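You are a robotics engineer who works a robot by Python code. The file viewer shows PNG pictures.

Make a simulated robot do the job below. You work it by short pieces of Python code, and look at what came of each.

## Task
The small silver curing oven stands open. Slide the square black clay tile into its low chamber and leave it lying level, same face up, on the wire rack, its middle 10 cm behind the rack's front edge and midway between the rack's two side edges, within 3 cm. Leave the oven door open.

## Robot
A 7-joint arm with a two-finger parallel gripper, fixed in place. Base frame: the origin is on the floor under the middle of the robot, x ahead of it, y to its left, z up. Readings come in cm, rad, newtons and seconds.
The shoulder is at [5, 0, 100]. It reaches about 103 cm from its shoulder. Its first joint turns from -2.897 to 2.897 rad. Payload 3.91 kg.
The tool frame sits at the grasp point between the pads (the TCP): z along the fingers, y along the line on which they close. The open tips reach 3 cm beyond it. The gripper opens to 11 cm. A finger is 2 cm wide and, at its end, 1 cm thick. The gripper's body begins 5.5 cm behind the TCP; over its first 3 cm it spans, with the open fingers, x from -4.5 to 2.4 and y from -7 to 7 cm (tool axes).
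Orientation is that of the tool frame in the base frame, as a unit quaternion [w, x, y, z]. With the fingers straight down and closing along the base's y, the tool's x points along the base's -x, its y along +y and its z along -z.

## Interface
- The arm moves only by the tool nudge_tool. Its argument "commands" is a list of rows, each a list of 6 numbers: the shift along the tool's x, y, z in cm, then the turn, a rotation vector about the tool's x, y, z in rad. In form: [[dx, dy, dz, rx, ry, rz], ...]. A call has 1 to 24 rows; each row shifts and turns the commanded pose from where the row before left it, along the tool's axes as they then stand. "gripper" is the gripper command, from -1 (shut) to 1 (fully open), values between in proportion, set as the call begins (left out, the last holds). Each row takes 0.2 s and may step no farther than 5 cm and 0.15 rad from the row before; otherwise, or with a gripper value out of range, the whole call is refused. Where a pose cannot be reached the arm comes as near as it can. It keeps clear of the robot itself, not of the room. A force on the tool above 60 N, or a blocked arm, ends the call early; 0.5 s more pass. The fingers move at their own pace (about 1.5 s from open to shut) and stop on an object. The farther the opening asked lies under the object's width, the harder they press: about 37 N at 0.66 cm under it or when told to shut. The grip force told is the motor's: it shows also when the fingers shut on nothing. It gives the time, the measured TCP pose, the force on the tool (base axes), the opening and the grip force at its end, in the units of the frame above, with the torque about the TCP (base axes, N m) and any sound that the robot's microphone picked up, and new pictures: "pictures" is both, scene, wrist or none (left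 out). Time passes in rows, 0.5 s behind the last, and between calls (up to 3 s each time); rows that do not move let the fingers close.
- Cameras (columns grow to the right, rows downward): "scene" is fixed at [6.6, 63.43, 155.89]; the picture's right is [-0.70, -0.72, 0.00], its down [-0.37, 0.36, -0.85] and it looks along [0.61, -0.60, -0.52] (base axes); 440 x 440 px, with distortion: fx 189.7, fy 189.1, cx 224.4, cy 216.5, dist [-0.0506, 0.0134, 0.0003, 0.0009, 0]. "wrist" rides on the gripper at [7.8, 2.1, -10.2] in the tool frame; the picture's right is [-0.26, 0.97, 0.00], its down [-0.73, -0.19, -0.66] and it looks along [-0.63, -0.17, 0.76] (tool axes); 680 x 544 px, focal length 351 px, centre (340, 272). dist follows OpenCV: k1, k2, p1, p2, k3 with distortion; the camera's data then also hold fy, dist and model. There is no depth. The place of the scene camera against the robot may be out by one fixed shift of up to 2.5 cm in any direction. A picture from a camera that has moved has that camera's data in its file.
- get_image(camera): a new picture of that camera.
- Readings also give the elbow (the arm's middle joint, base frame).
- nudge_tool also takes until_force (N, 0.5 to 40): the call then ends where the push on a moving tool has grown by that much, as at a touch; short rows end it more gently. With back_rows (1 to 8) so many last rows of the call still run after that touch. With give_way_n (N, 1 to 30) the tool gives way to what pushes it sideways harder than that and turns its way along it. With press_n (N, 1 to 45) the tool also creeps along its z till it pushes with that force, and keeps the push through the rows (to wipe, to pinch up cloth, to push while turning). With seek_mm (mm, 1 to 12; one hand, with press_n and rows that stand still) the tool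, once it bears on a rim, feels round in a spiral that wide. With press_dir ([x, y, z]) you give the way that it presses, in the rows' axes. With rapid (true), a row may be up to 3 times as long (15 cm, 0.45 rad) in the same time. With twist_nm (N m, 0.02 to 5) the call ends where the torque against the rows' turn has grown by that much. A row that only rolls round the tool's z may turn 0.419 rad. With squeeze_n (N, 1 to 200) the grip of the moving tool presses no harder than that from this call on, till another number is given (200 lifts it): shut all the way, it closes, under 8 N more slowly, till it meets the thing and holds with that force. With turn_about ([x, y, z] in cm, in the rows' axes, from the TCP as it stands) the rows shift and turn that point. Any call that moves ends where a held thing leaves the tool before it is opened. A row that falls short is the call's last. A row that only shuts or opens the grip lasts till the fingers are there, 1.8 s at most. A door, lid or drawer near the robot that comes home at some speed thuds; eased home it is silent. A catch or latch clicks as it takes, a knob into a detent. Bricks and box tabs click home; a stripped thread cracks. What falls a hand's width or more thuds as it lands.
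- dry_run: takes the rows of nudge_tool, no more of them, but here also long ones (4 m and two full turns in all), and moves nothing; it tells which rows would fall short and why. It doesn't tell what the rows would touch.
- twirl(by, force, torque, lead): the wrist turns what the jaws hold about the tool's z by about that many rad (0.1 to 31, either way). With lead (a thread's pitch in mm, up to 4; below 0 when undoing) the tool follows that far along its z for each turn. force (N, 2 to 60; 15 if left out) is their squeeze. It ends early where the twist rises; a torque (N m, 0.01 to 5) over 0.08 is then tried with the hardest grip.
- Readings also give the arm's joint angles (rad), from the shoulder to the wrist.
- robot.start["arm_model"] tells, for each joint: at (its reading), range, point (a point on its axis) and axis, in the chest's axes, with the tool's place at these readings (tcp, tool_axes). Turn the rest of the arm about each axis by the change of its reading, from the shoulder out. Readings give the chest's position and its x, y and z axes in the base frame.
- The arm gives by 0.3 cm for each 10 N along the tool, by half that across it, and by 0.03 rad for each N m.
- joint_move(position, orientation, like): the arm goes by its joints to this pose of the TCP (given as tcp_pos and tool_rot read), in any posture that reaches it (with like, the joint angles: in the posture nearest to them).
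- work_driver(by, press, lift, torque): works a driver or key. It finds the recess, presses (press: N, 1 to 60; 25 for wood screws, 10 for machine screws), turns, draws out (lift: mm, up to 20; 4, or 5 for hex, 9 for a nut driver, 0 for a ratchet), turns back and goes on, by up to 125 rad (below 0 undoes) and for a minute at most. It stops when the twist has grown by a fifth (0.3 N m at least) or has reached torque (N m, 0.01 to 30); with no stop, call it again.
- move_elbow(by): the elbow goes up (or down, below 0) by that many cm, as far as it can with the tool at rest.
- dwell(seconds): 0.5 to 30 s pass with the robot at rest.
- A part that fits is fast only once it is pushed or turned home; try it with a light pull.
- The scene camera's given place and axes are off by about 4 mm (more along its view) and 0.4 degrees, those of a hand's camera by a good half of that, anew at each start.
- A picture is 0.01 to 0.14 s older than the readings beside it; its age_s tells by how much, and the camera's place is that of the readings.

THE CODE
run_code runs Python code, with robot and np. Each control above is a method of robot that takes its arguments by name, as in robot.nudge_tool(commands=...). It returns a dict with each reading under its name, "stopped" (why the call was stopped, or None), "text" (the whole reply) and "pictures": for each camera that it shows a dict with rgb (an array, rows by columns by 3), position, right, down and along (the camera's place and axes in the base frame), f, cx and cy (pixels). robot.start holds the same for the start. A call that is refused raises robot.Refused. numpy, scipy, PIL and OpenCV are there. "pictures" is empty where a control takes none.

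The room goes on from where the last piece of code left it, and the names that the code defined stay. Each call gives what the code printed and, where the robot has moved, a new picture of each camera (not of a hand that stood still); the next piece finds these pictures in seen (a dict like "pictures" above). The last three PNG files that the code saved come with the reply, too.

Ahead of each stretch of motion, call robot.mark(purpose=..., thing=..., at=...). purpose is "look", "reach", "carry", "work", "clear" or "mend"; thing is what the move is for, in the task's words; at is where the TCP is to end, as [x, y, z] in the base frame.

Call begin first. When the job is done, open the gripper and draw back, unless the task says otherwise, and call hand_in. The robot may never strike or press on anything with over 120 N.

Request:
begin()

```text
The code runs in /workdir/runs/start0.
t: 0.0
tcp_pos: [25.76, -34.15, 118.33]
tool_rot: [0.0, 0.0, 1.0, 0.0]
contact_force: [-0.1, -0.2, -0.5]
ft_torque: [-0.02, 0.02, -0.01]
width: 11.01
grasp_force: 0.1
joint angles: [0.984, -0.098, -0.038, 1.852, -0.003, 1.388, -1.021]
elbow: [4.65, -0.21, 142.36]
chest position: [-0.03, 0.0, 100.06]
chest axes: [[1.0, 0.0, 0.0], [0.0, 1.0, 0.0], [0.0, 0.0, 1.0]]
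at 0 s; pictures: scene, wrist
```

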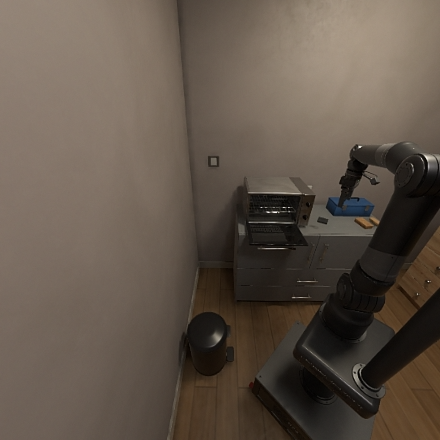

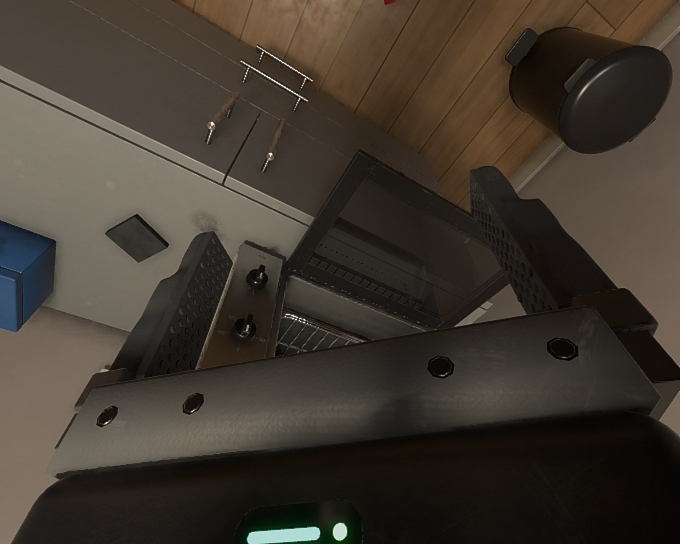

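```python
import cv2, json
from PIL import Image
s=robot.start
print(s.keys())
print(s['arm_model'])
for k,p in s['pictures'].items():
    print(k,{a:b for a,b in p.items() if a!='rgb'})
def crop(p,box,sc,name):
    im=Image.fromarray(p['rgb'] if isinstance(p,dict) else p).crop(box)
    im=im.resize((int(im.width*sc),int(im.height*sc)),Image.BICUBIC); im.save(name)
crop(s['pictures']['scene'],(220,140,400,280),6,'a.png')
crop(s['pictures']['wrist'],(0,80,520,400),2.4,'b.png')
```

```text
dict_keys(['stopped', 'text', 't', 'tcp_pos', 'tool_rot', 'contact_force', 'ft_torque', 'width', 'grasp_force', 'joint angles', 'elbow', 'chest position', 'chest axes', 'pictures', 'arm_model'])
{'at': [0.98349, -0.09791, -0.03822, 1.8511, -0.00384, 1.38841, -1.02102], 'range': [[-2.86234, 2.86234], [-1.46608, 2.05949], [-2.56563, 2.56563], [0.03491, 2.56563], [-2.86234, 2.86234], [-2.00713, 2.00713], [-3.00197, 3.00197]], 'point': [[5.0, 0.0, -17.98], [5.0, 0.0, 0.02], [4.31, 1.03, 12.56], [4.78, 0.06, 42.21], [11.72, -11.3, 43.78], [25.7, -34.1, 38.84], [25.7, -34.1, 31.84]], 'axis': [[0.0, 0.0, -1.0], [0.8325, 0.5541, 0.0], [-0.0542, 0.0814, 0.9952], [0.853, 0.522, 0.0038], [0.5139, -0.8384, -0.1815], [0.8526, 0.5226, 0.0], [-0.0001, 0.0, -1.0]], 'slides': [False, False, False, False, False, False, False], 'tcp': [25.69, -34.1, 18.34], 'tool_axes': [[-1.0, 0.0, 0.0001], [0.0, 1.0, 0.0], [-0.0001, 0.0, -1.0]]}
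scene {'position': array([  6.6 ,  63.43, 155.89]), 'right': array([-0.6984, -0.7157,  0.    ]), 'down': array([-0.3721,  0.3631, -0.8542]), 'along': array([ 0.6113, -0.5966, -0.5199]), 'f': 189.7, 'cx': 224.4, 'cy': 216.5, 'fy': 189.1, 'dist': array([-0.0506,  0.0134,  0.0003,  0.0009,  0.    ]), 'model': 'radial', 'age_s': 0.081}
wrist {'position': array([ 17.87, -32.03, 128.63]), 'right': array([2.558e-01, 9.667e-01, 8.000e-04]), 'down': array([ 0.7312, -0.194 ,  0.654 ]), 'along': array([ 0.6324, -0.1668, -0.7565]), 'f': 350.8, 'cx': 340.0, 'cy': 272.0, 'age_s': 0.076}
at 0 s; pictures: a.png, b.png
```

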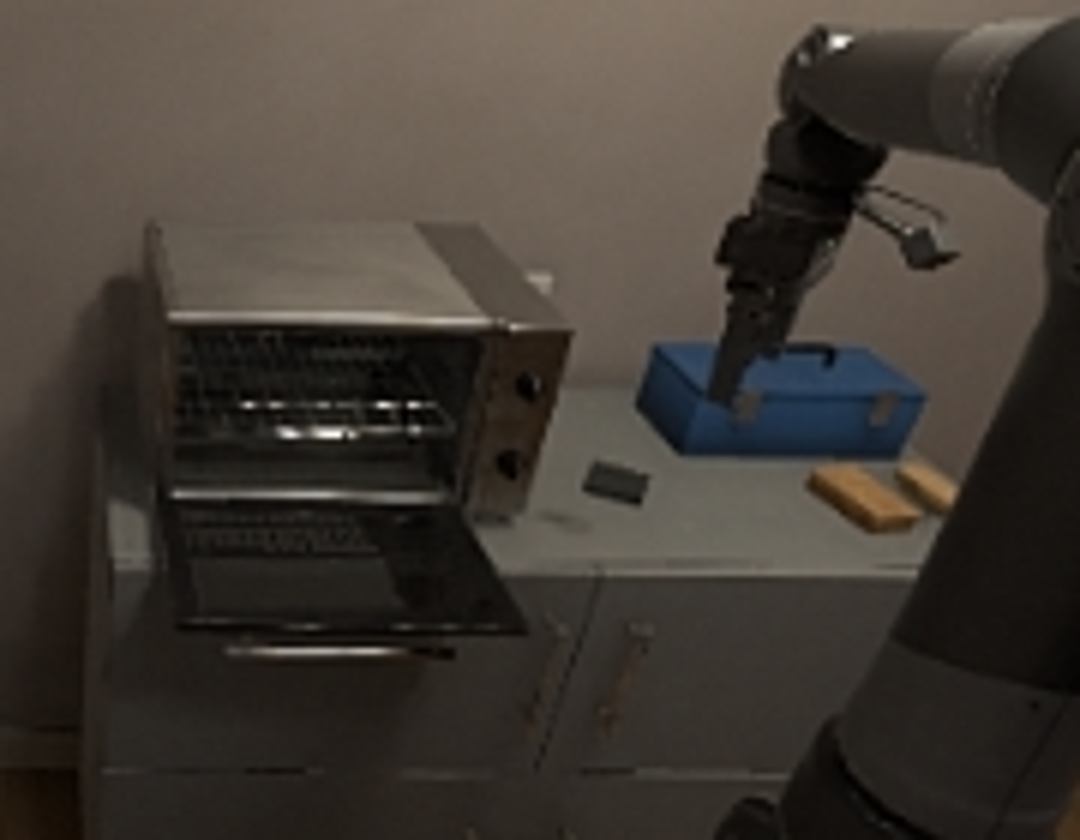

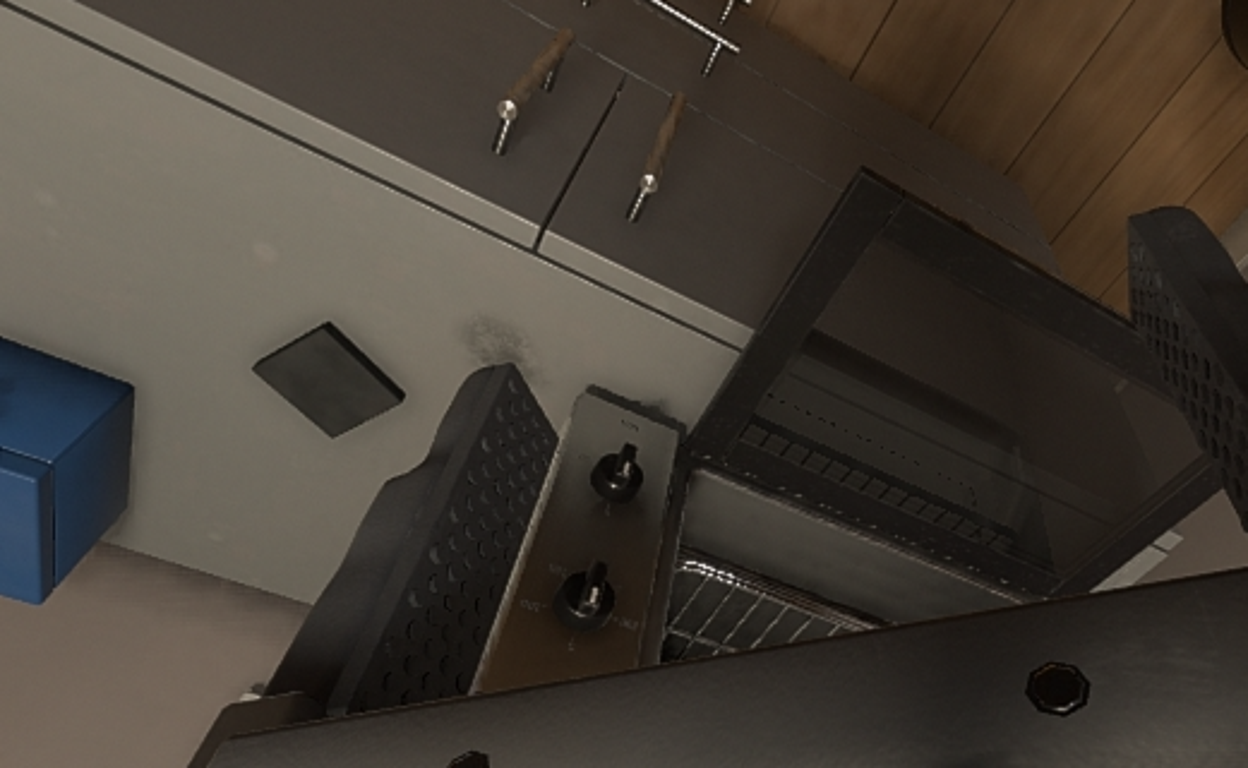

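```python
from scipy.spatial.transform import Rotation as Rot
np.set_printoptions(precision=3,suppress=True)
def ray(p,u,v):
    if 'dist' in p:
        K=np.array([[p['f'],0,p['cx']],[0,p.get('fy',p['f']),p['cy']],[0,0,1]])
        x,y=cv2.undistortPoints(np.array([[[u,v]]],float),K,np.array(p['dist']))[0,0]
    else:
        x,y=(u-p['cx'])/p['f'],(v-p['cy'])/p['f']
    d=x*p['right']+y*p['down']+p['along']
    return np.array(p['position'],float),d/np.linalg.norm(d)
def proj(p,X):
    X=np.atleast_2d(X)-p['position']
    z=X@p['along'];x=X@p['right']/z;y=X@p['down']/z
    if 'dist' in p:
        k1,k2,p1,p2,k3=p['dist'];r2=x*x+y*y;g=1+k1*r2+k2*r2**2+k3*r2**3
        x,y=x*g+2*p1*x*y+p2*(r2+2*x*x),y*g+p1*(r2+2*y*y)+2*p2*x*y
    return np.c_[p['f']*x+p['cx'],p.get('fy',p['f'])*y+p['cy']]
def tri(*rs):
    A=np.zeros((3,3));b=np.zeros(3)
    for o,d in rs:
        M=np.eye(3)-np.outer(d,d);A+=M;b+=M@o
    X=np.linalg.solve(A,b)
    return X,[round(float(np.linalg.norm(np.cross(X-o,d))),2) for o,d in rs]
def onz(p,u,v,z):
    o,d=ray(p,u,v);return o+d*(z-o[2])/d[2]
S0=s['pictures']['scene'];W0=s['pictures']['wrist']
sa=lambda x,y:(220+(x+.5)/6-.5,140+(y+.5)/6-.5)
wb=lambda x,y:((x+.5)/2.4-.5,80+(y+.5)/2.4-.5)
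for n,a,b in [('tile',(617,481),(329,382)),('door corner R',(527,630),(864,168)),('cab split',(600,572),(537,247)),('panel bottom R',(522,512),(583,393)),('knob low',(511,464),(620,472)),('knob up',(530,386),(590,594)),('box corner',(683,455),(133,386)),('handle',(640,629),(507,110)),('handle2',(558,629),(649,183))]:
    print(n,tri(ray(S0,*sa(*a)),ray(W0,*wb(*b))))
def br(p,g=0.6):
    return (255*(p['rgb']/255.)**g).astype(np.uint8)
crop(br(S0),(235,170,335,260),11,'a.png')
crop(br(W0),(90,195,190,280),10,'b.png')
```

```text
tile (array([ 41.306, -73.225,  80.56 ]), [0.84, 0.84])
door corner R (array([ 35.391, -34.108,  82.546]), [0.76, 0.76])
cab split (array([ 36.106, -55.54 ,  78.603]), [1.24, 1.24])
panel bottom R (array([ 46.   , -56.034,  81.697]), [0.81, 0.81])
knob low (array([ 47.31 , -52.346,  89.443]), [0.81, 0.81])
knob up (array([ 47.039, -51.875,  99.633]), [0.65, 0.65])
box corner (array([ 38.087, -87.011,  80.132]), [1.04, 1.04])
handle (array([ 29.742, -55.79 ,  73.127]), [0.67, 0.67])
handle2 (array([ 36.348, -48.679,  73.524]), [0.71, 0.71])
at 0 s; pictures: a.png, b.png
```

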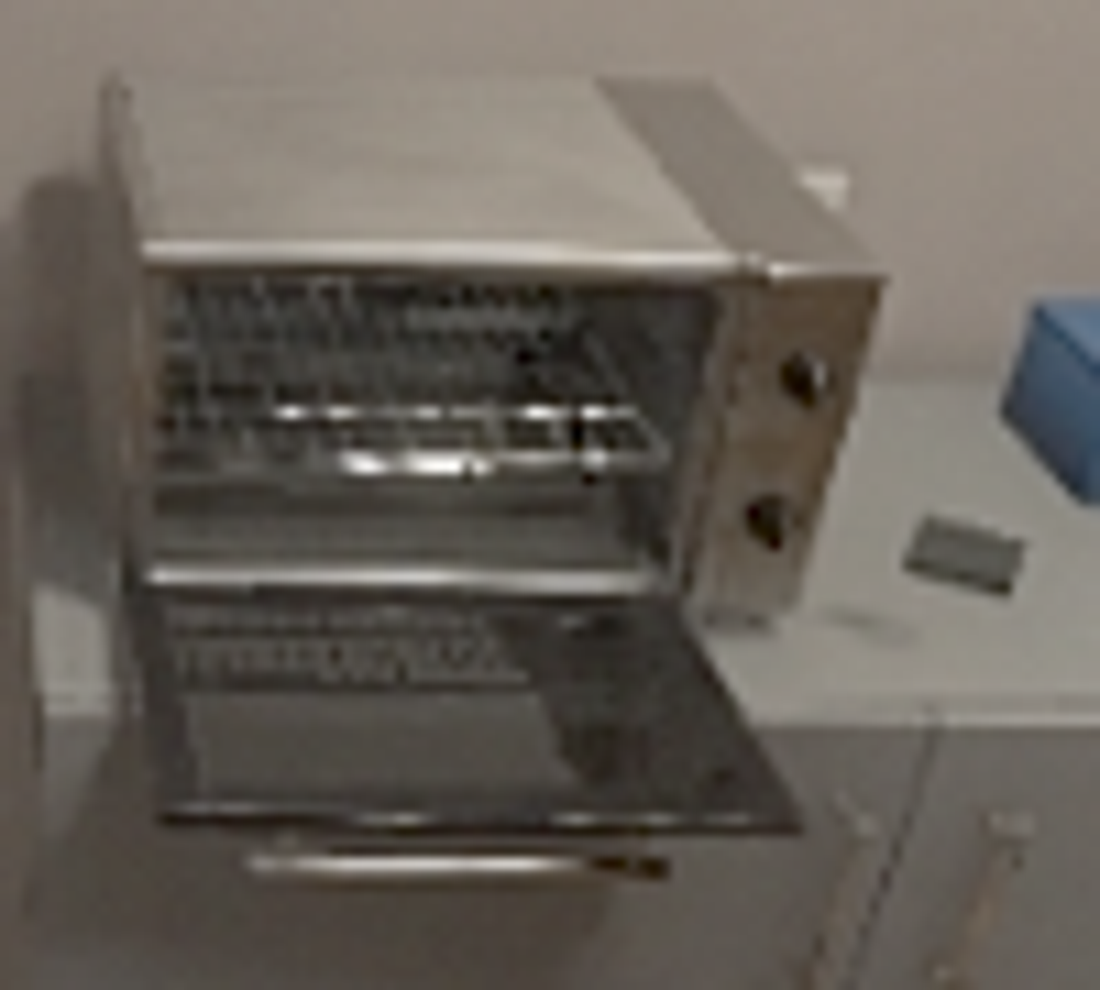

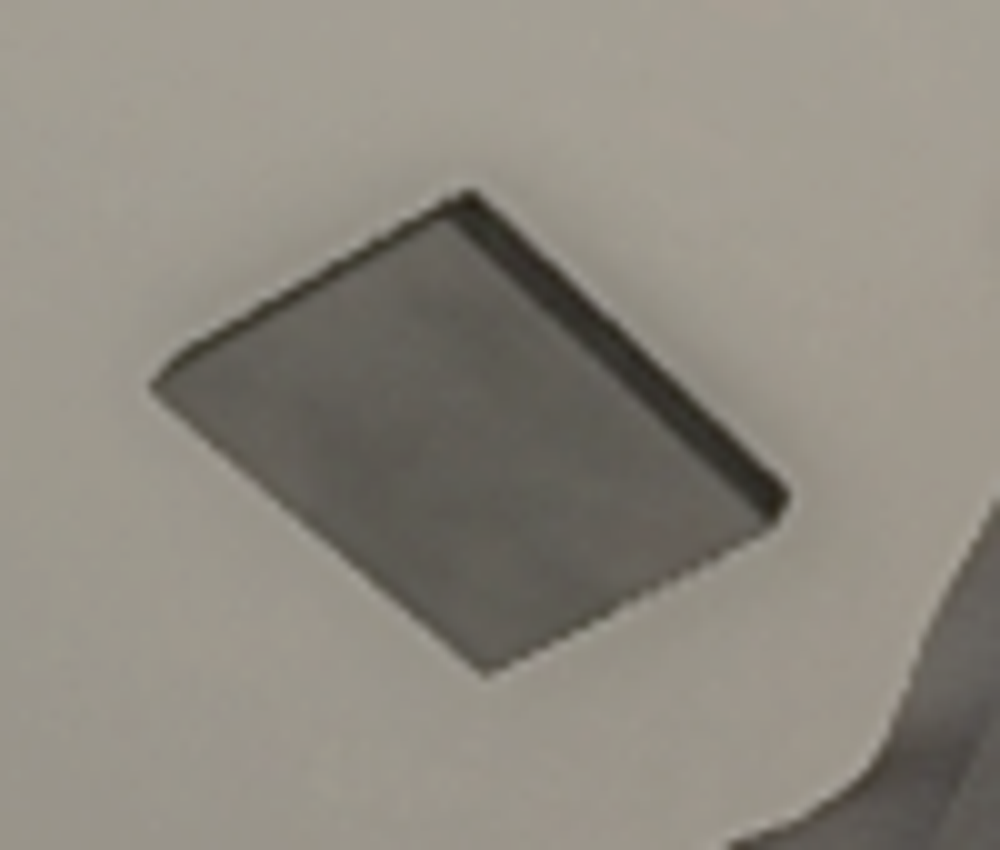

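```python
tb=lambda x,y:(90+(x+.5)/10-.5,195+(y+.5)/10-.5)
for z in (79,80,81,82):
    C=np.array([onz(W0,*tb(*c),z) for c in [(150,386),(447,216),(772,528),(486,680)]])
    E=np.roll(C,-1,0)-C
    print(z,C.mean(0),np.linalg.norm(E,axis=1),np.degrees(np.arctan2(E[:,1],E[:,0])))
print(C)
# counter edge
a,b=onz(W0,*wb(0,5),80),onz(W0,*wb(740,351),80);print(a,b,np.degrees(np.arctan2(*(b-a)[1::-1])))
a,b=onz(W0,*wb(100,541),80),onz(W0,*wb(310,603),80);print(a,b,np.degrees(np.arctan2(*(b-a)[1::-1])))
sc=lambda x,y:(235+(x+.5)/11-.5,170+(y+.5)/11-.5)
for z in (82.5,):
  for n,c in [('door FL',(162,822)),('door FR',(802,830)),('door BR',(680,597)),('door BL',(128,590))]: print(n,onz(S0,*sc(*c),z))
for z in (105,107,109):
  for n,c in [('top FL',(135,248)),('top FR',(888,272)),('top BR',(715,80)),('top BL',(108,76))]: print(n,onz(S0,*sc(*c),z))
im=br(S0).copy();im=cv2.resize(im[140:230,320:400],None,fx=11,fy=11,interpolation=cv2.INTER_CUBIC)
T=np.array(s['tcp_pos'])
for X in [T+[0,5.5,-3],T+[0,-5.5,-3],W0['position'],[25.7,-34.1,138.84],T+[0,0,5.5]]:
    u,v=proj(S0,X)[0];cv2.circle(im,(int((u-320+.5)*11),int((v-140+.5)*11)),4,(255,0,0),-1)
Image.fromarray(im).save('a.png')
crop(br(W0),(220,220,400,380),6,'b.png')
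```

```text
79 [ 43.307 -75.281  79.   ] [7.191 7.18  7.219 7.268] [ 103.089   12.31   -76.219 -167.897]
80 [ 42.794 -74.409  80.   ] [7.046 7.036 7.074 7.121] [ 103.089   12.31   -76.219 -167.897]
81 [ 42.282 -73.538  81.   ] [6.901 6.891 6.928 6.975] [ 103.089   12.31   -76.219 -167.897]
82 [ 41.769 -72.666  82.   ] [6.756 6.746 6.783 6.829] [ 103.089   12.31   -76.219 -167.897]
[[ 39.217 -76.674  82.   ]
 [ 37.687 -70.094  82.   ]
 [ 44.279 -68.655  82.   ]
 [ 45.894 -75.243  82.   ]]
[ 17.336 -75.738  80.   ] [ 47.492 -45.273  80.   ] 45.293072719164705
[  51.694 -102.521   80.   ] [ 63.064 -90.741  80.   ] 46.01361508045191
door FL [59.449 -9.006 82.5  ]
door FR [ 34.398 -33.425  82.5  ]
door BR [ 50.418 -50.097  82.5  ]
door BL [ 75.698 -25.42   82.5  ]
top FL [ 78.281 -27.073 105.   ]
top FR [ 45.219 -56.551 105.   ]
top BR [ 68.316 -80.642 105.   ]
top BL [ 99.309 -49.206 105.   ]
top FL [ 75.464 -23.516 107.   ]
top FR [ 43.701 -51.836 107.   ]
top BR [ 65.891 -74.98  107.   ]
top BL [ 95.666 -44.779 107.   ]
top FL [ 72.647 -19.96  109.   ]
top FR [ 42.183 -47.121 109.   ]
top BR [ 63.465 -69.318 109.   ]
top BL [ 92.022 -40.353 109.   ]
at 0 s; pictures: a.png, b.png
```

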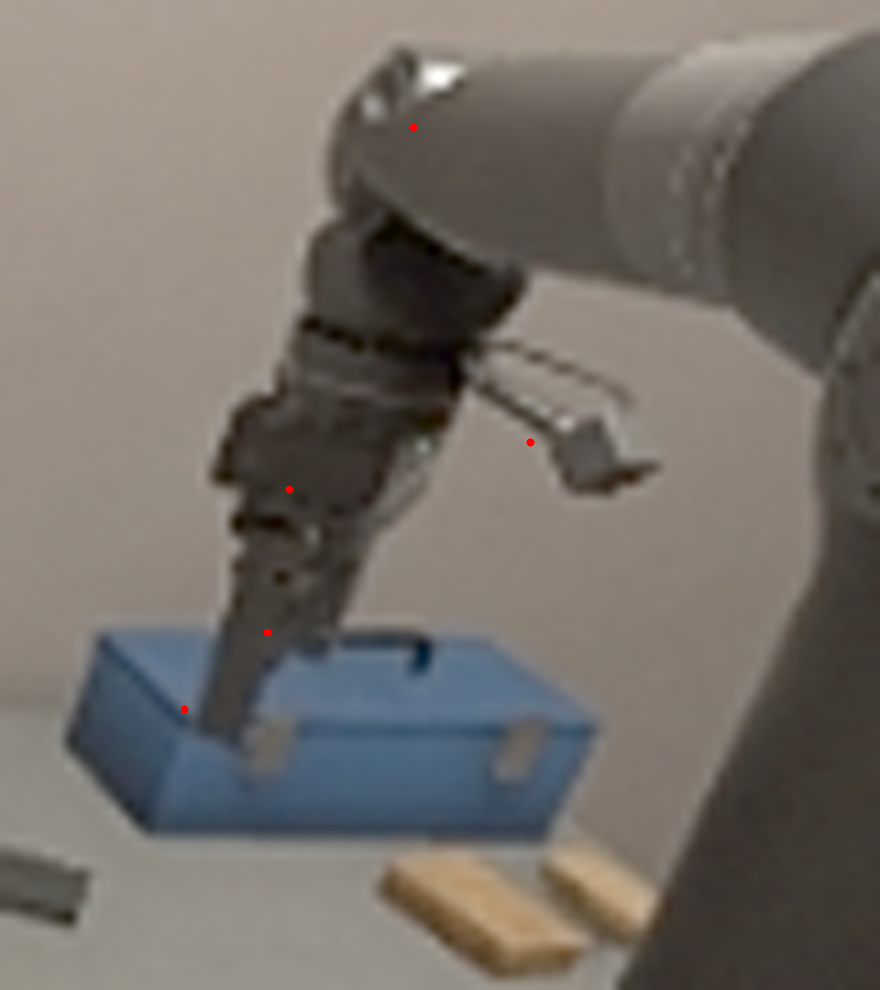

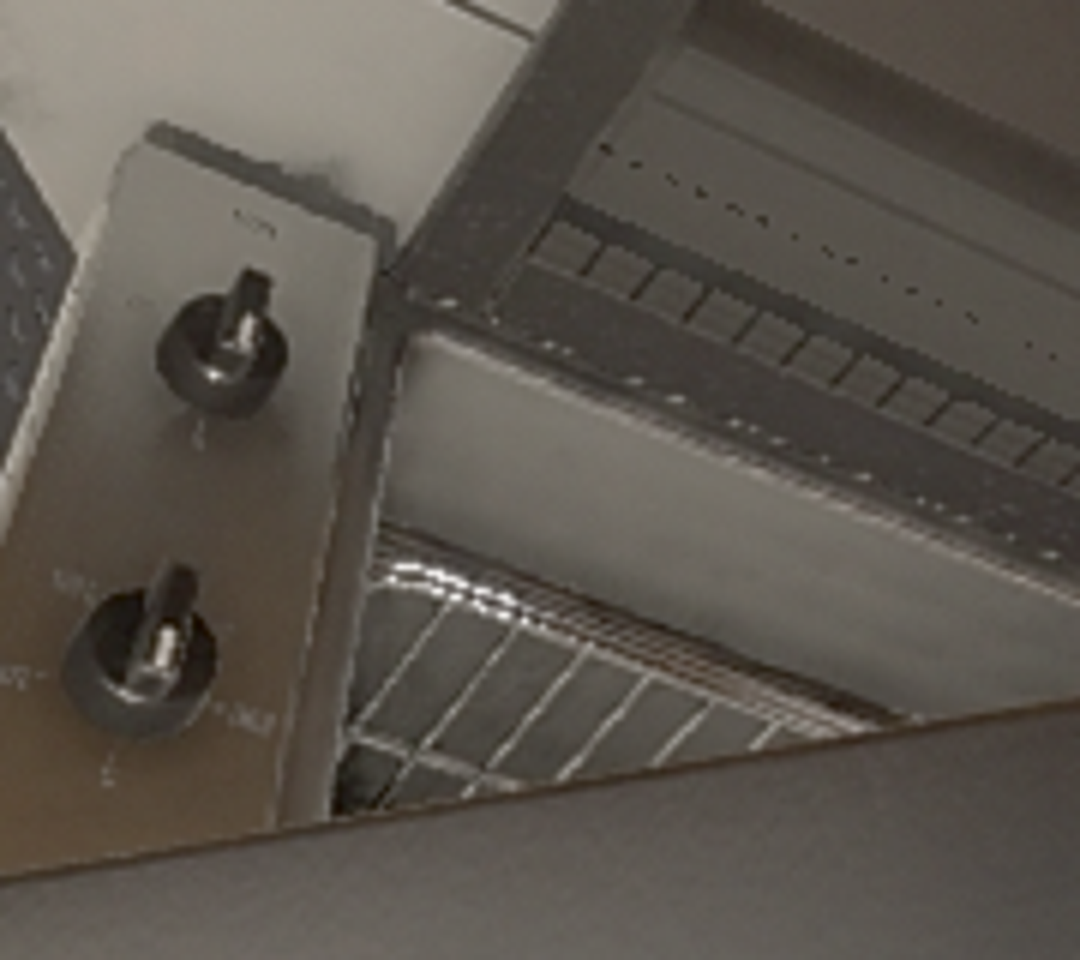

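```python
from scipy.optimize import least_squares
# average several still pictures to cut grain
Ss=[robot.get_image(camera='scene')['pictures']['scene']['rgb'].astype(float) for i in range(6)]
S0m=dict(S0);S0m['rgb']=np.mean(Ss,0)
sd=lambda x,y:(320+(x+.5)/11-.5,140+(y+.5)/11-.5)
wc=lambda x,y:(220+(x+.5)/6-.5,220+(y+.5)/6-.5)
pairs=[(sc(966,550),tb(463,455)),(sc(802,830),wb(864,168)),(sa(600,570),wb(537,247)),(sc(768,523),wc(222,350)),(sc(802,380),wc(142,655)),(sa(683,455),wb(133,386)),(sa(640,629),wb(507,110)),(sa(558,629),wb(649,183))]
def shifted(p,d):
    q=dict(p);q['position']=S0['position']+d[:3]
    R=Rot.from_rotvec(d[3:]).as_matrix()
    for k in('right','down','along'):q[k]=R@S0[k]
    return q
def res(d):
    q=shifted(S0,d);r=[]
    for a,b in pairs:
        (o1,d1),(o2,d2)=ray(q,*a),ray(W0,*b);n=np.cross(d1,d2);r.append((o1-o2)@n/np.linalg.norm(n)/0.4)
    r+=list((proj(q,T+[0,6,-3])[0]-sd(220,738))/0.6)
    r+=list((proj(q,T+[0,-6,-3])[0]-sd(308,655))/0.8)
    r+=list(d[:3]/1.5)+list(d[3:]/0.005)
    return r
f=least_squares(res,np.zeros(6));dS=f.x;print(dS,np.array(f.fun))
S=shifted(S0m,dS)
U=np.array([1,-1,0])/2**.5;V=np.array([1,1,0])/2**.5;Z=np.array([0,0,1.])
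uvz=lambda X:np.array([X@U,X@V,X[2]])
for a,b in pairs:
    X,e=tri(ray(S,*a),ray(W0,*b));print(X,uvz(X),e)
def lineuz(*rs):
    A=[];b=[]
    for o,d in rs:
        n=np.array([d[2],-(d@U)]);n/=np.linalg.norm(n);A.append(n);b.append(n@[o@U,o[2]])
    return np.linalg.lstsq(np.array(A),np.array(b),rcond=None)[0]
print('rack front',lineuz(ray(S,*sc(560,460)),ray(W0,*wc(590,640))))
print('cross bar',lineuz(ray(S,*sc(540,412)),ray(W0,*wc(450,765))))
print('sill',lineuz(ray(S,*sc(560,580)),ray(W0,*wc(600,400))))
def onu(p,u,v,U0):
    o,d=ray(p,u,v);return o+d*(U0-o@U)/(d@U)
for n,c in [('top FR',(888,272)),('open TR',(720,288)),('open TL',(160,275)),('open BL',(148,572)),('open BR',(672,578)),('panel BR',(795,612))]: print(n,uvz(onu(S,*sc(*c),72)))
crop(br(S0m),(235,170,335,260),11,'a.png')
```

```text
[ 1.531  0.308  0.591 -0.001  0.001  0.002] [ 0.33   0.146 -1.266 -0.314  0.1   -0.488  1.114  0.931 -0.361 -0.013
 -0.228 -0.289  1.021  0.205  0.394 -0.276  0.209  0.371]
[ 42.62  -74.184  80.304] [ 82.593 -22.319  80.304] [0.07, 0.07]
[ 36.283 -34.135  82.452] [49.793  1.519 82.452] [0.03, 0.03]
[ 36.995 -55.535  79.033] [ 65.428 -13.109  79.033] [0.25, 0.25]
[ 49.181 -53.501  88.545] [72.607 -3.055 88.545] [0.06, 0.06]
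[ 49.273 -53.485  98.603] [72.661 -2.978 98.603] [0.02, 0.02]
[ 39.178 -87.701  79.981] [ 89.717 -34.311  79.981] [0.1, 0.1]
[ 30.532 -55.592  73.68 ] [ 60.899 -17.72   73.68 ] [0.22, 0.22]
[ 37.22  -48.697  73.75 ] [60.752 -8.115 73.75 ] [0.19, 0.19]
rack front [74.419 91.88 ]
cross bar [82.066 91.178]
sill [73.916 83.216]
top FR [ 72.     -6.109 106.144]
open TR [ 72.      3.574 104.984]
open TL [ 72.     36.463 105.445]
open BL [72.    35.802 84.792]
open BR [72.     2.432 84.679]
panel BR [72.    -6.054 82.147]
at 0 s; pictures: a.png
```

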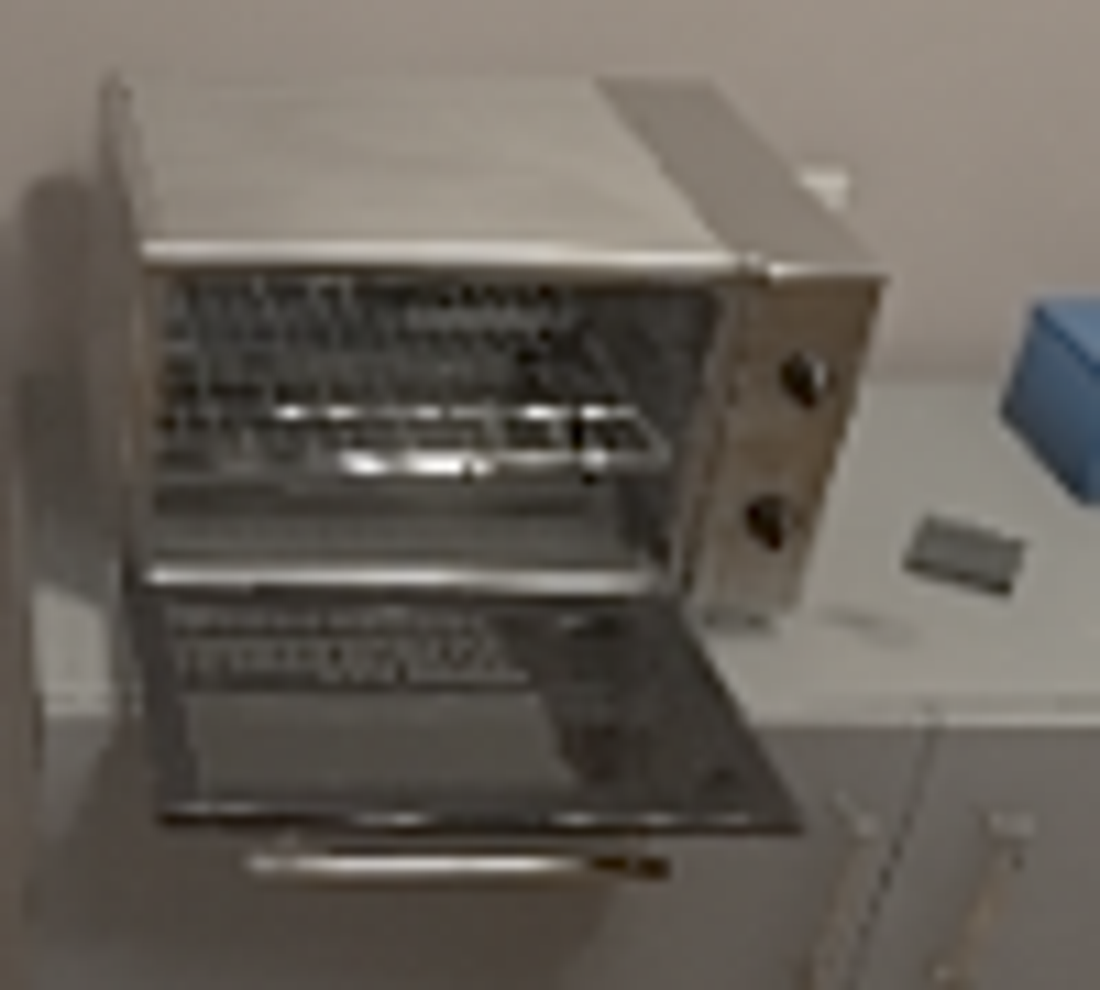

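```python
def quat2R(q): return Rot.from_quat([q[1],q[2],q[3],q[0]]).as_matrix()
def R2quat(R):
    q=Rot.from_matrix(R).as_quat();return [q[3],q[0],q[1],q[2]]
R0=quat2R(s['tool_rot'])
def onplane(p,u,v,P,n):
    o,d=ray(p,u,v);return o+d*((P-o)@n)/(d@n)
for n,c,y in [('cam a',(550,435),2.1),('cam b',(570,492),2.1),('cam c',(620,488),2.1),('conn',(660,465),2.1),('cam d',(595,418),2.1),('cable',(635,400),2.1),('body',(212,475),6),('body2',(235,405),6),('wr',(308,240),0),('wr2',(328,160),0),('wr3',(528,280),0)]:
    print(n,R0.T@(onplane(S,*sd(*c),T+R0[:,1]*y,R0[:,1])-T))
crop(br(W0),(100,215,260,395),6,'a.png')
crop(br(W0),(455,150,635,330),6,'b.png')
am=s['arm_model'];q0=np.array(am['at']);rng=np.array(am['range'])
def fk(q):
    R=np.eye(3);t=np.zeros(3);pts=[]
    for i in range(7):
        a=np.array(am['axis'][i]);p=np.array(am['point'][i])
        pts.append(R@p+t+[0,0,100])
        Ri=Rot.from_rotvec(a/np.linalg.norm(a)*(q[i]-q0[i])).as_matrix()
        t=t+R@(p-Ri@p);R=R@Ri
    return R@np.array(am['tcp'])+t+[0,0,100],R@np.array(am['tool_axes']).T,np.array(pts)
def ori(head,pitch):  # camera on top
    h,p=np.radians([head,pitch])
    z=np.array([np.cos(h)*np.cos(p),np.sin(h)*np.cos(p),-np.sin(p)])
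    x=np.array([np.cos(h)*np.sin(p),np.sin(h)*np.sin(p),np.cos(p)])
    return np.c_[x,np.cross(z,x),z]
def ik(P,R,qi):
    def r(q):
        p,Rq,_=fk(q);return np.r_[p-P,30*Rot.from_matrix(Rq@R.T).as_rotvec(),0.05*(q-qi),0.1*q[2]]
    f=least_squares(r,np.clip(qi,rng[:,0]+1e-3,rng[:,1]-1e-3),bounds=(rng[:,0],rng[:,1]));return f.x,np.linalg.norm(f.fun[:6])
from scipy.spatial.transform import Slerp
q=q0;Pp,Rp=T,R0
for P,R in [(np.array([39.5,-61,94]),ori(-77.5,30)),(np.array([41.8,-70.6,82]),ori(-77.5,30)),(62*U-12*V+97*Z,ori(-65,30)),(62*U+19.5*V+97*Z,ori(-45,30)),(75.5*U+19.5*V+94*Z,ori(-45,30)),(78*U+19.5*V+93.5*Z,ori(-45,10))]:
    sl=Slerp([0,1],Rot.from_matrix([Rp,R]))
    for t in (.25,.5,.75,1):
        q,e=ik(Pp+(P-Pp)*t,sl(t).as_matrix(),q);print(q,round(e,2))
    print();Pp,Rp=P,R
```

```text
cam a [  6.704   2.1   -11.367]
cam b [ 8.036  2.1   -9.431]
cam c [  9.493   2.1   -10.023]
conn [ 10.377   2.1   -11.197]
cam d [  7.864   2.1   -12.36 ]
cable [  8.831   2.1   -13.321]
body [-3.402  6.    -7.854]
body2 [ -3.385   6.    -10.835]
wr [ -4.029   0.    -16.263]
wr2 [ -4.233   0.    -19.439]
wr3 [  3.848   0.    -16.346]
[ 0.926  0.041  0.003  1.879 -0.297  1.109 -1.209] 0.0
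[ 0.878  0.182  0.     1.931 -0.677  0.793 -1.275] 0.0
[ 0.866  0.352 -0.029  1.964 -1.33   0.514 -1.06 ] 0.0
[ 1.022  0.563  0.079  1.921 -2.325  0.51  -0.58 ] 0.0

[ 1.001  0.652  0.034  1.851 -2.389  0.504 -0.51 ] 0.0
[ 1.002  0.742  0.017  1.773 -2.433  0.501 -0.468] 0.0
[ 1.01   0.832  0.009  1.686 -2.461  0.495 -0.445] 0.0
[ 1.019  0.922  0.004  1.589 -2.478  0.484 -0.436] 0.0

[ 1.034  0.777  0.025  1.781 -2.606  0.512 -0.349] 0.0
[ 1.036  0.633  0.028  1.949 -2.712  0.519 -0.277] 0.0
[ 1.032  0.487  0.025  2.096 -2.804  0.507 -0.217] 0.0
[ 1.081  0.334  0.083  2.224 -2.862  0.478 -0.207] 0.0

[ 0.896  0.31   0.04   2.264 -2.78   0.5   -0.236] 0.0
[ 0.728  0.304  0.025  2.273 -2.672  0.517 -0.292] 0.0
[ 0.571  0.317  0.02   2.251 -2.56   0.527 -0.358] 0.0
[ 0.426  0.348  0.017  2.199 -2.452  0.527 -0.43 ] 0.0

[ 0.441  0.415  0.004  2.111 -2.475  0.499 -0.427] 0.0
[ 0.46   0.481 -0.001  2.019 -2.485  0.469 -0.435] 0.0
[ 0.477  0.548 -0.004  1.921 -2.484  0.436 -0.453] 0.0
[ 0.493  0.615 -0.008  1.818 -2.47   0.4   -0.482] 0.0

[ 0.509  0.641  0.015  1.828 -2.582  0.515 -0.383] 0.0
[ 0.508  0.67   0.014  1.831 -2.663  0.626 -0.306] 0.0
[ 0.504  0.704  0.008  1.828 -2.719  0.736 -0.25 ] 0.0
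[ 0.502  0.742  0.003  1.818 -2.76   0.846 -0.211] 0.0
at 0 s; pictures: a.png, b.png
```

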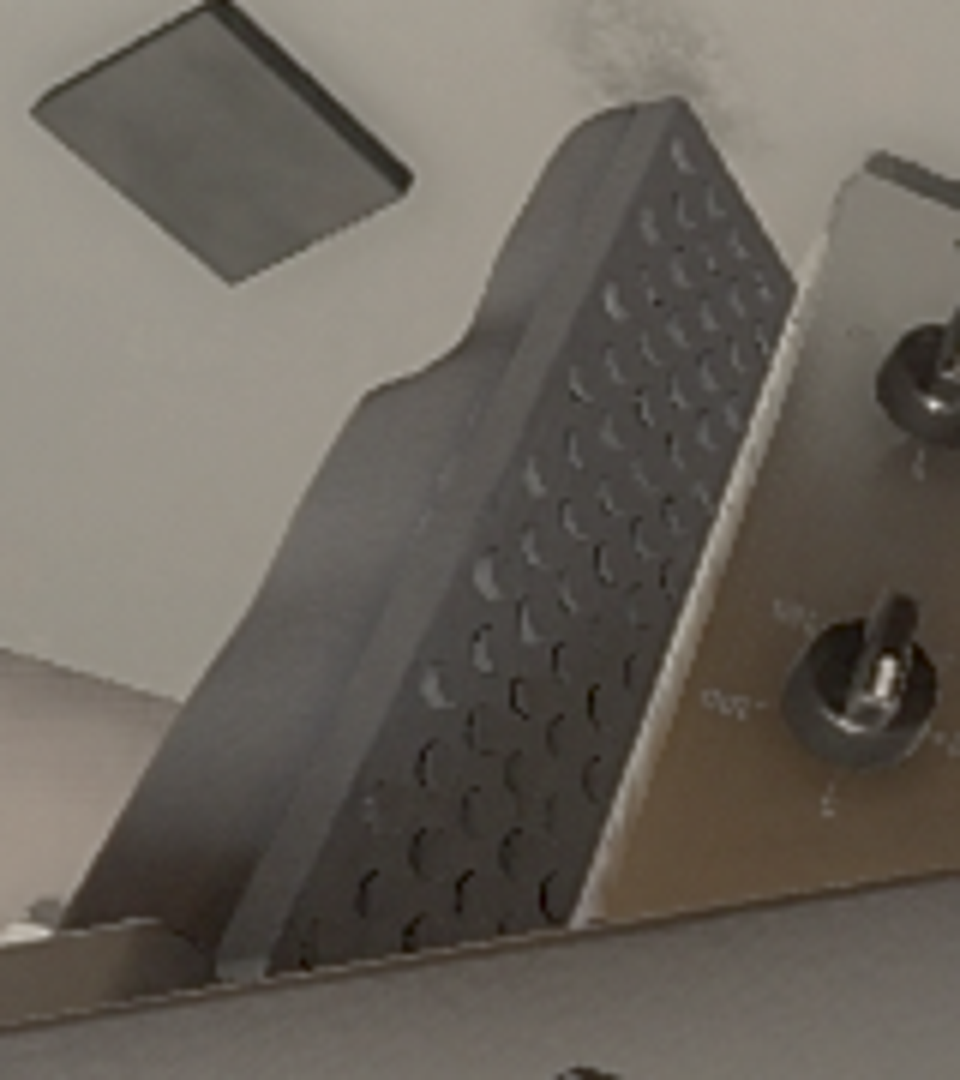

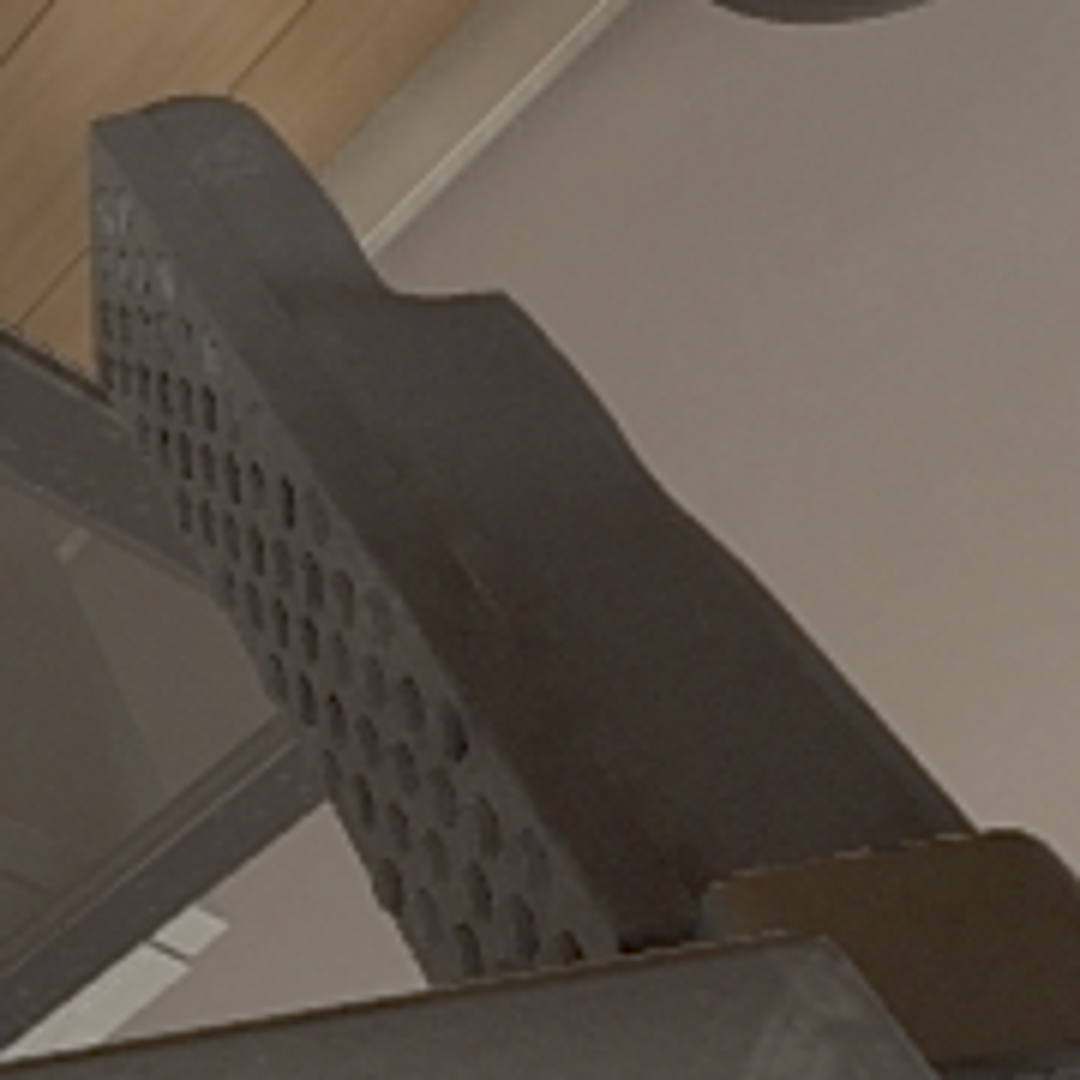

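```python
fa=lambda x,y:(100+(x+.5)/6-.5,215+(y+.5)/6-.5)
fb=lambda x,y:(455+(x+.5)/6-.5,150+(y+.5)/6-.5)
for c in [(680,97),(798,283),(572,920),(268,975)]: print(R0.T@(onplane(W0,*fa(*c),T-R0[:,1]*5.5,R0[:,1])-T))
for c in [(92,123),(98,390),(428,985),(618,955)]: print(R0.T@(onplane(W0,*fb(*c),T+R0[:,1]*5.5,R0[:,1])-T))
from scipy.interpolate import CubicSpline
cur=[T.copy(),R0.copy()]
def rows_from(poses,start=None):
    P,R=start or cur;rows=[]
    for p,r in poses:
        rows.append([float(x) for x in np.r_[R.T@(p-P),Rot.from_matrix(R.T@r).as_rotvec()]]);P,R=p,r
    return rows
def bez(ps,t):
    ps=[np.array(p,float) for p in ps]
    while len(ps)>1: ps=[a+(b-a)*t for a,b in zip(ps,ps[1:])]
    return ps[0]
def ease(n,k=2):
    w=np.array([min(1,(i+1)/(k+1),(n-i)/(k+1)) for i in range(n)]);return np.cumsum(w)/w.sum()
def path(ctrl,R,n,k=2,start=None):
    P0,Rs=start or cur
    sl=Slerp([0,1],Rot.from_matrix([Rs,R]))
    return [(bez([P0]+list(ctrl),t),sl(min(t,1)).as_matrix()) for t in ease(n,k)]
Rg=ori(-77.5,30)
Ppre=np.array([39.6,-60.5,92])
ps=path([[33,-48,104],Ppre],Rg,19)
rows=rows_from(ps);print(np.abs(np.linalg.norm(np.array(rows)[:,:3],axis=1)).max(),np.linalg.norm(np.array(rows)[:,3:],axis=1).max())
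print(robot.dry_run(commands=rows)['text'])
hand=np.array([[x,y,z] for x in(-1,1) for y in(-6.8,6.8) for z in (3,-2)]+[[x,y,z] for x in(-4.5,2.4) for y in(-7.5,7.5) for z in (-5.5,-8.5,-12)]+[[x,y,z] for x in(-5,5) for y in(-5,5) for z in (-15,-20,-25)]+[[x,y,z] for x in(6,11) for y in(0,4.5) for z in (-8.7,-13)])
def boxd(X,lo,hi):
    Y=np.c_[X@U,X@V,X[:,2]];return np.linalg.norm(np.maximum(0,np.maximum(np.array(lo)-Y,Y-np.array(hi))),axis=1).min()
print([round(boxd(hand@r.T+p,[72,-6.8,79],[106,39,106]),1) for p,r in ps+[(np.array([41.8,-70.6,82]),Rg)]])
```

```text
[ 0.894 -5.5    2.555]
[-0.99  -5.5    2.633]
[-1.044 -5.5   -3.192]
[ 0.825 -5.5   -4.707]
[0.863 5.5   2.618]
[-1.217  5.5    2.626]
[-1.072  5.5   -3.19 ]
[ 0.78   5.5   -4.666]
2.466773617273859 0.11740036043523602
every row is in reach
[np.float64(25.2), np.float64(23.6), np.float64(21.3), np.float64(18.9), np.float64(16.7), np.float64(14.6), np.float64(12.7), np.float64(10.9), np.float64(9.2), np.float64(7.7), np.float64(6.3), np.float64(5.0), np.float64(3.9), np.float64(3.3), np.float64(2.4), np.float64(1.5), np.float64(0.9), np.float64(0.5), np.float64(0.2), np.float64(0.4)]
at 0 s; pictures: scene, wrist
```

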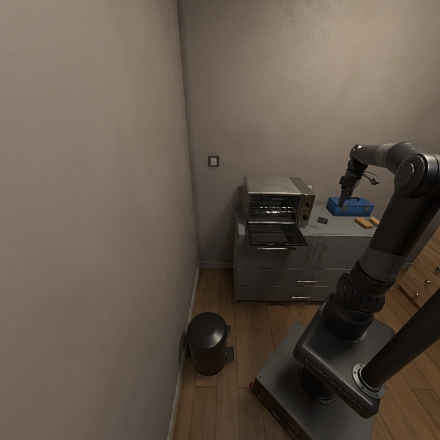

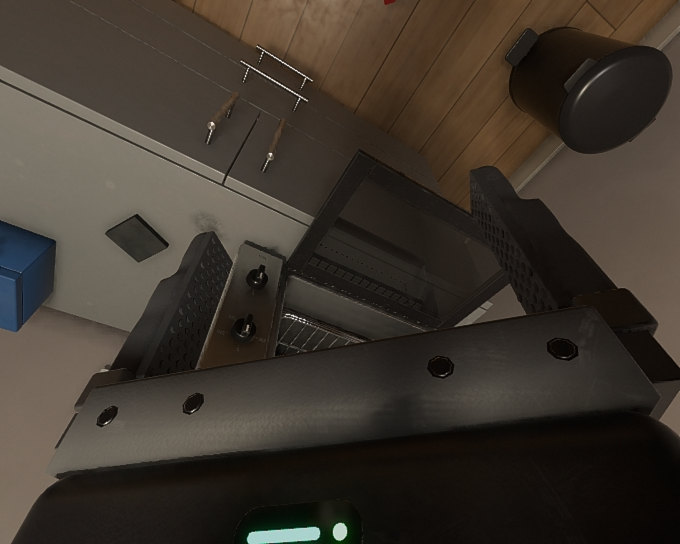

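```python
W=lambda u,v,z:u*U+v*V+z*Z
Rg=ori(-76,30)
Ppre=W(74,-22.3,90.5)
ps=path([W(58,-22,107),Ppre],Rg,18)
print([round(float(boxd(hand@r.T+p,[72,-6.8,79],[106,39,106])),1) for p,r in ps])
def go(ps,**k):
    global r
    r=robot.nudge_tool(commands=rows_from(ps),**k)
    if r['stopped']: cur[:]=[np.array(r['tcp_pos']),quat2R(r['tool_rot'])]
    else: cur[:]=[ps[-1][0].copy(),ps[-1][1].copy()]
    print(r['text']);print('uvz',uvz(np.array(r['tcp_pos'])),'err',np.array(r['tcp_pos'])-cur[0],Rot.from_matrix(quat2R(r['tool_rot'])@cur[1].T).as_rotvec())
    return r
d=robot.dry_run(commands=rows_from(ps));print(d['text'])
gw=lambda w:w/5.5-1
if 'every row' in d['text']:
    robot.mark(purpose='reach',thing='square black clay tile',at=Ppre.tolist())
    go(ps,gripper=gw(9.5))
```

```text
[25.3, 23.7, 21.6, 19.5, 17.7, 16.0, 14.0, 11.9, 9.9, 8.3, 7.2, 6.5, 5.9, 5.5, 5.2, 4.9, 4.8, 4.8]
every row is in reach
t: 4.3
tcp_pos: [36.4, -68.25, 90.54]
tool_rot: [0.307, 0.682, -0.534, 0.394]
contact_force: [0.2, -1.3, -0.2]
ft_torque: [-0.05, 0.02, 0.02]
width: 9.5
grasp_force: 0.2
joint angles: [1.07, 0.691, -0.014, 1.782, -2.604, 0.417, -0.363]
elbow: [19.34, -26.11, 129.88]
joints allow a turn about the tool's z of: [5.236, -2.967]
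chest position: [-0.03, -0.01, 100.06]
chest axes: [[1.0, 0.0, 0.0], [0.0, 1.0, 0.0001], [0.0, -0.0001, 1.0]]
uvz [ 73.999 -22.521  90.54 ] err [-0.157 -0.156  0.04 ] [ 0.002 -0.002 -0.001]
at 4 s; pictures: scene, wrist
```

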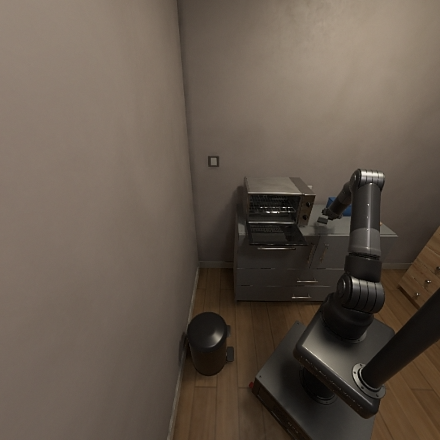

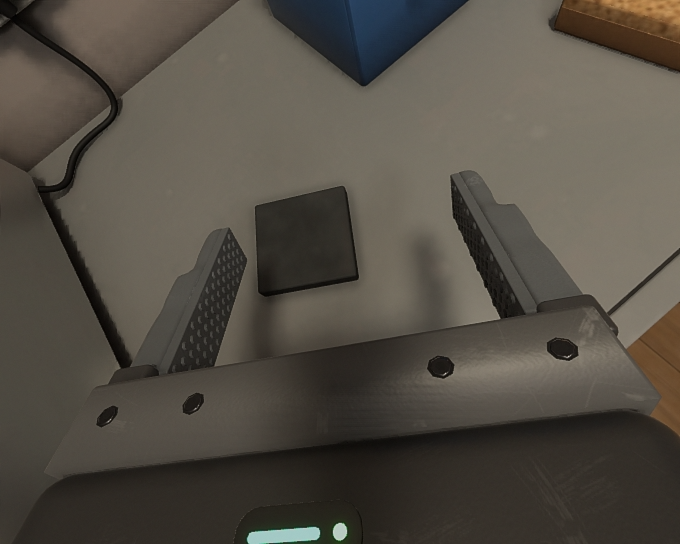

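```python
W1=seen['wrist'];S1=seen['scene']
crop(br(W1),(245,175,375,305),8,'a.png')
crop(br(W1),(0,130,200,400),4,'b.png')
crop(br(S1),(290,170,390,260),11,'c.png')
```

```text
at 4 s; pictures: a.png, b.png, c.png
```

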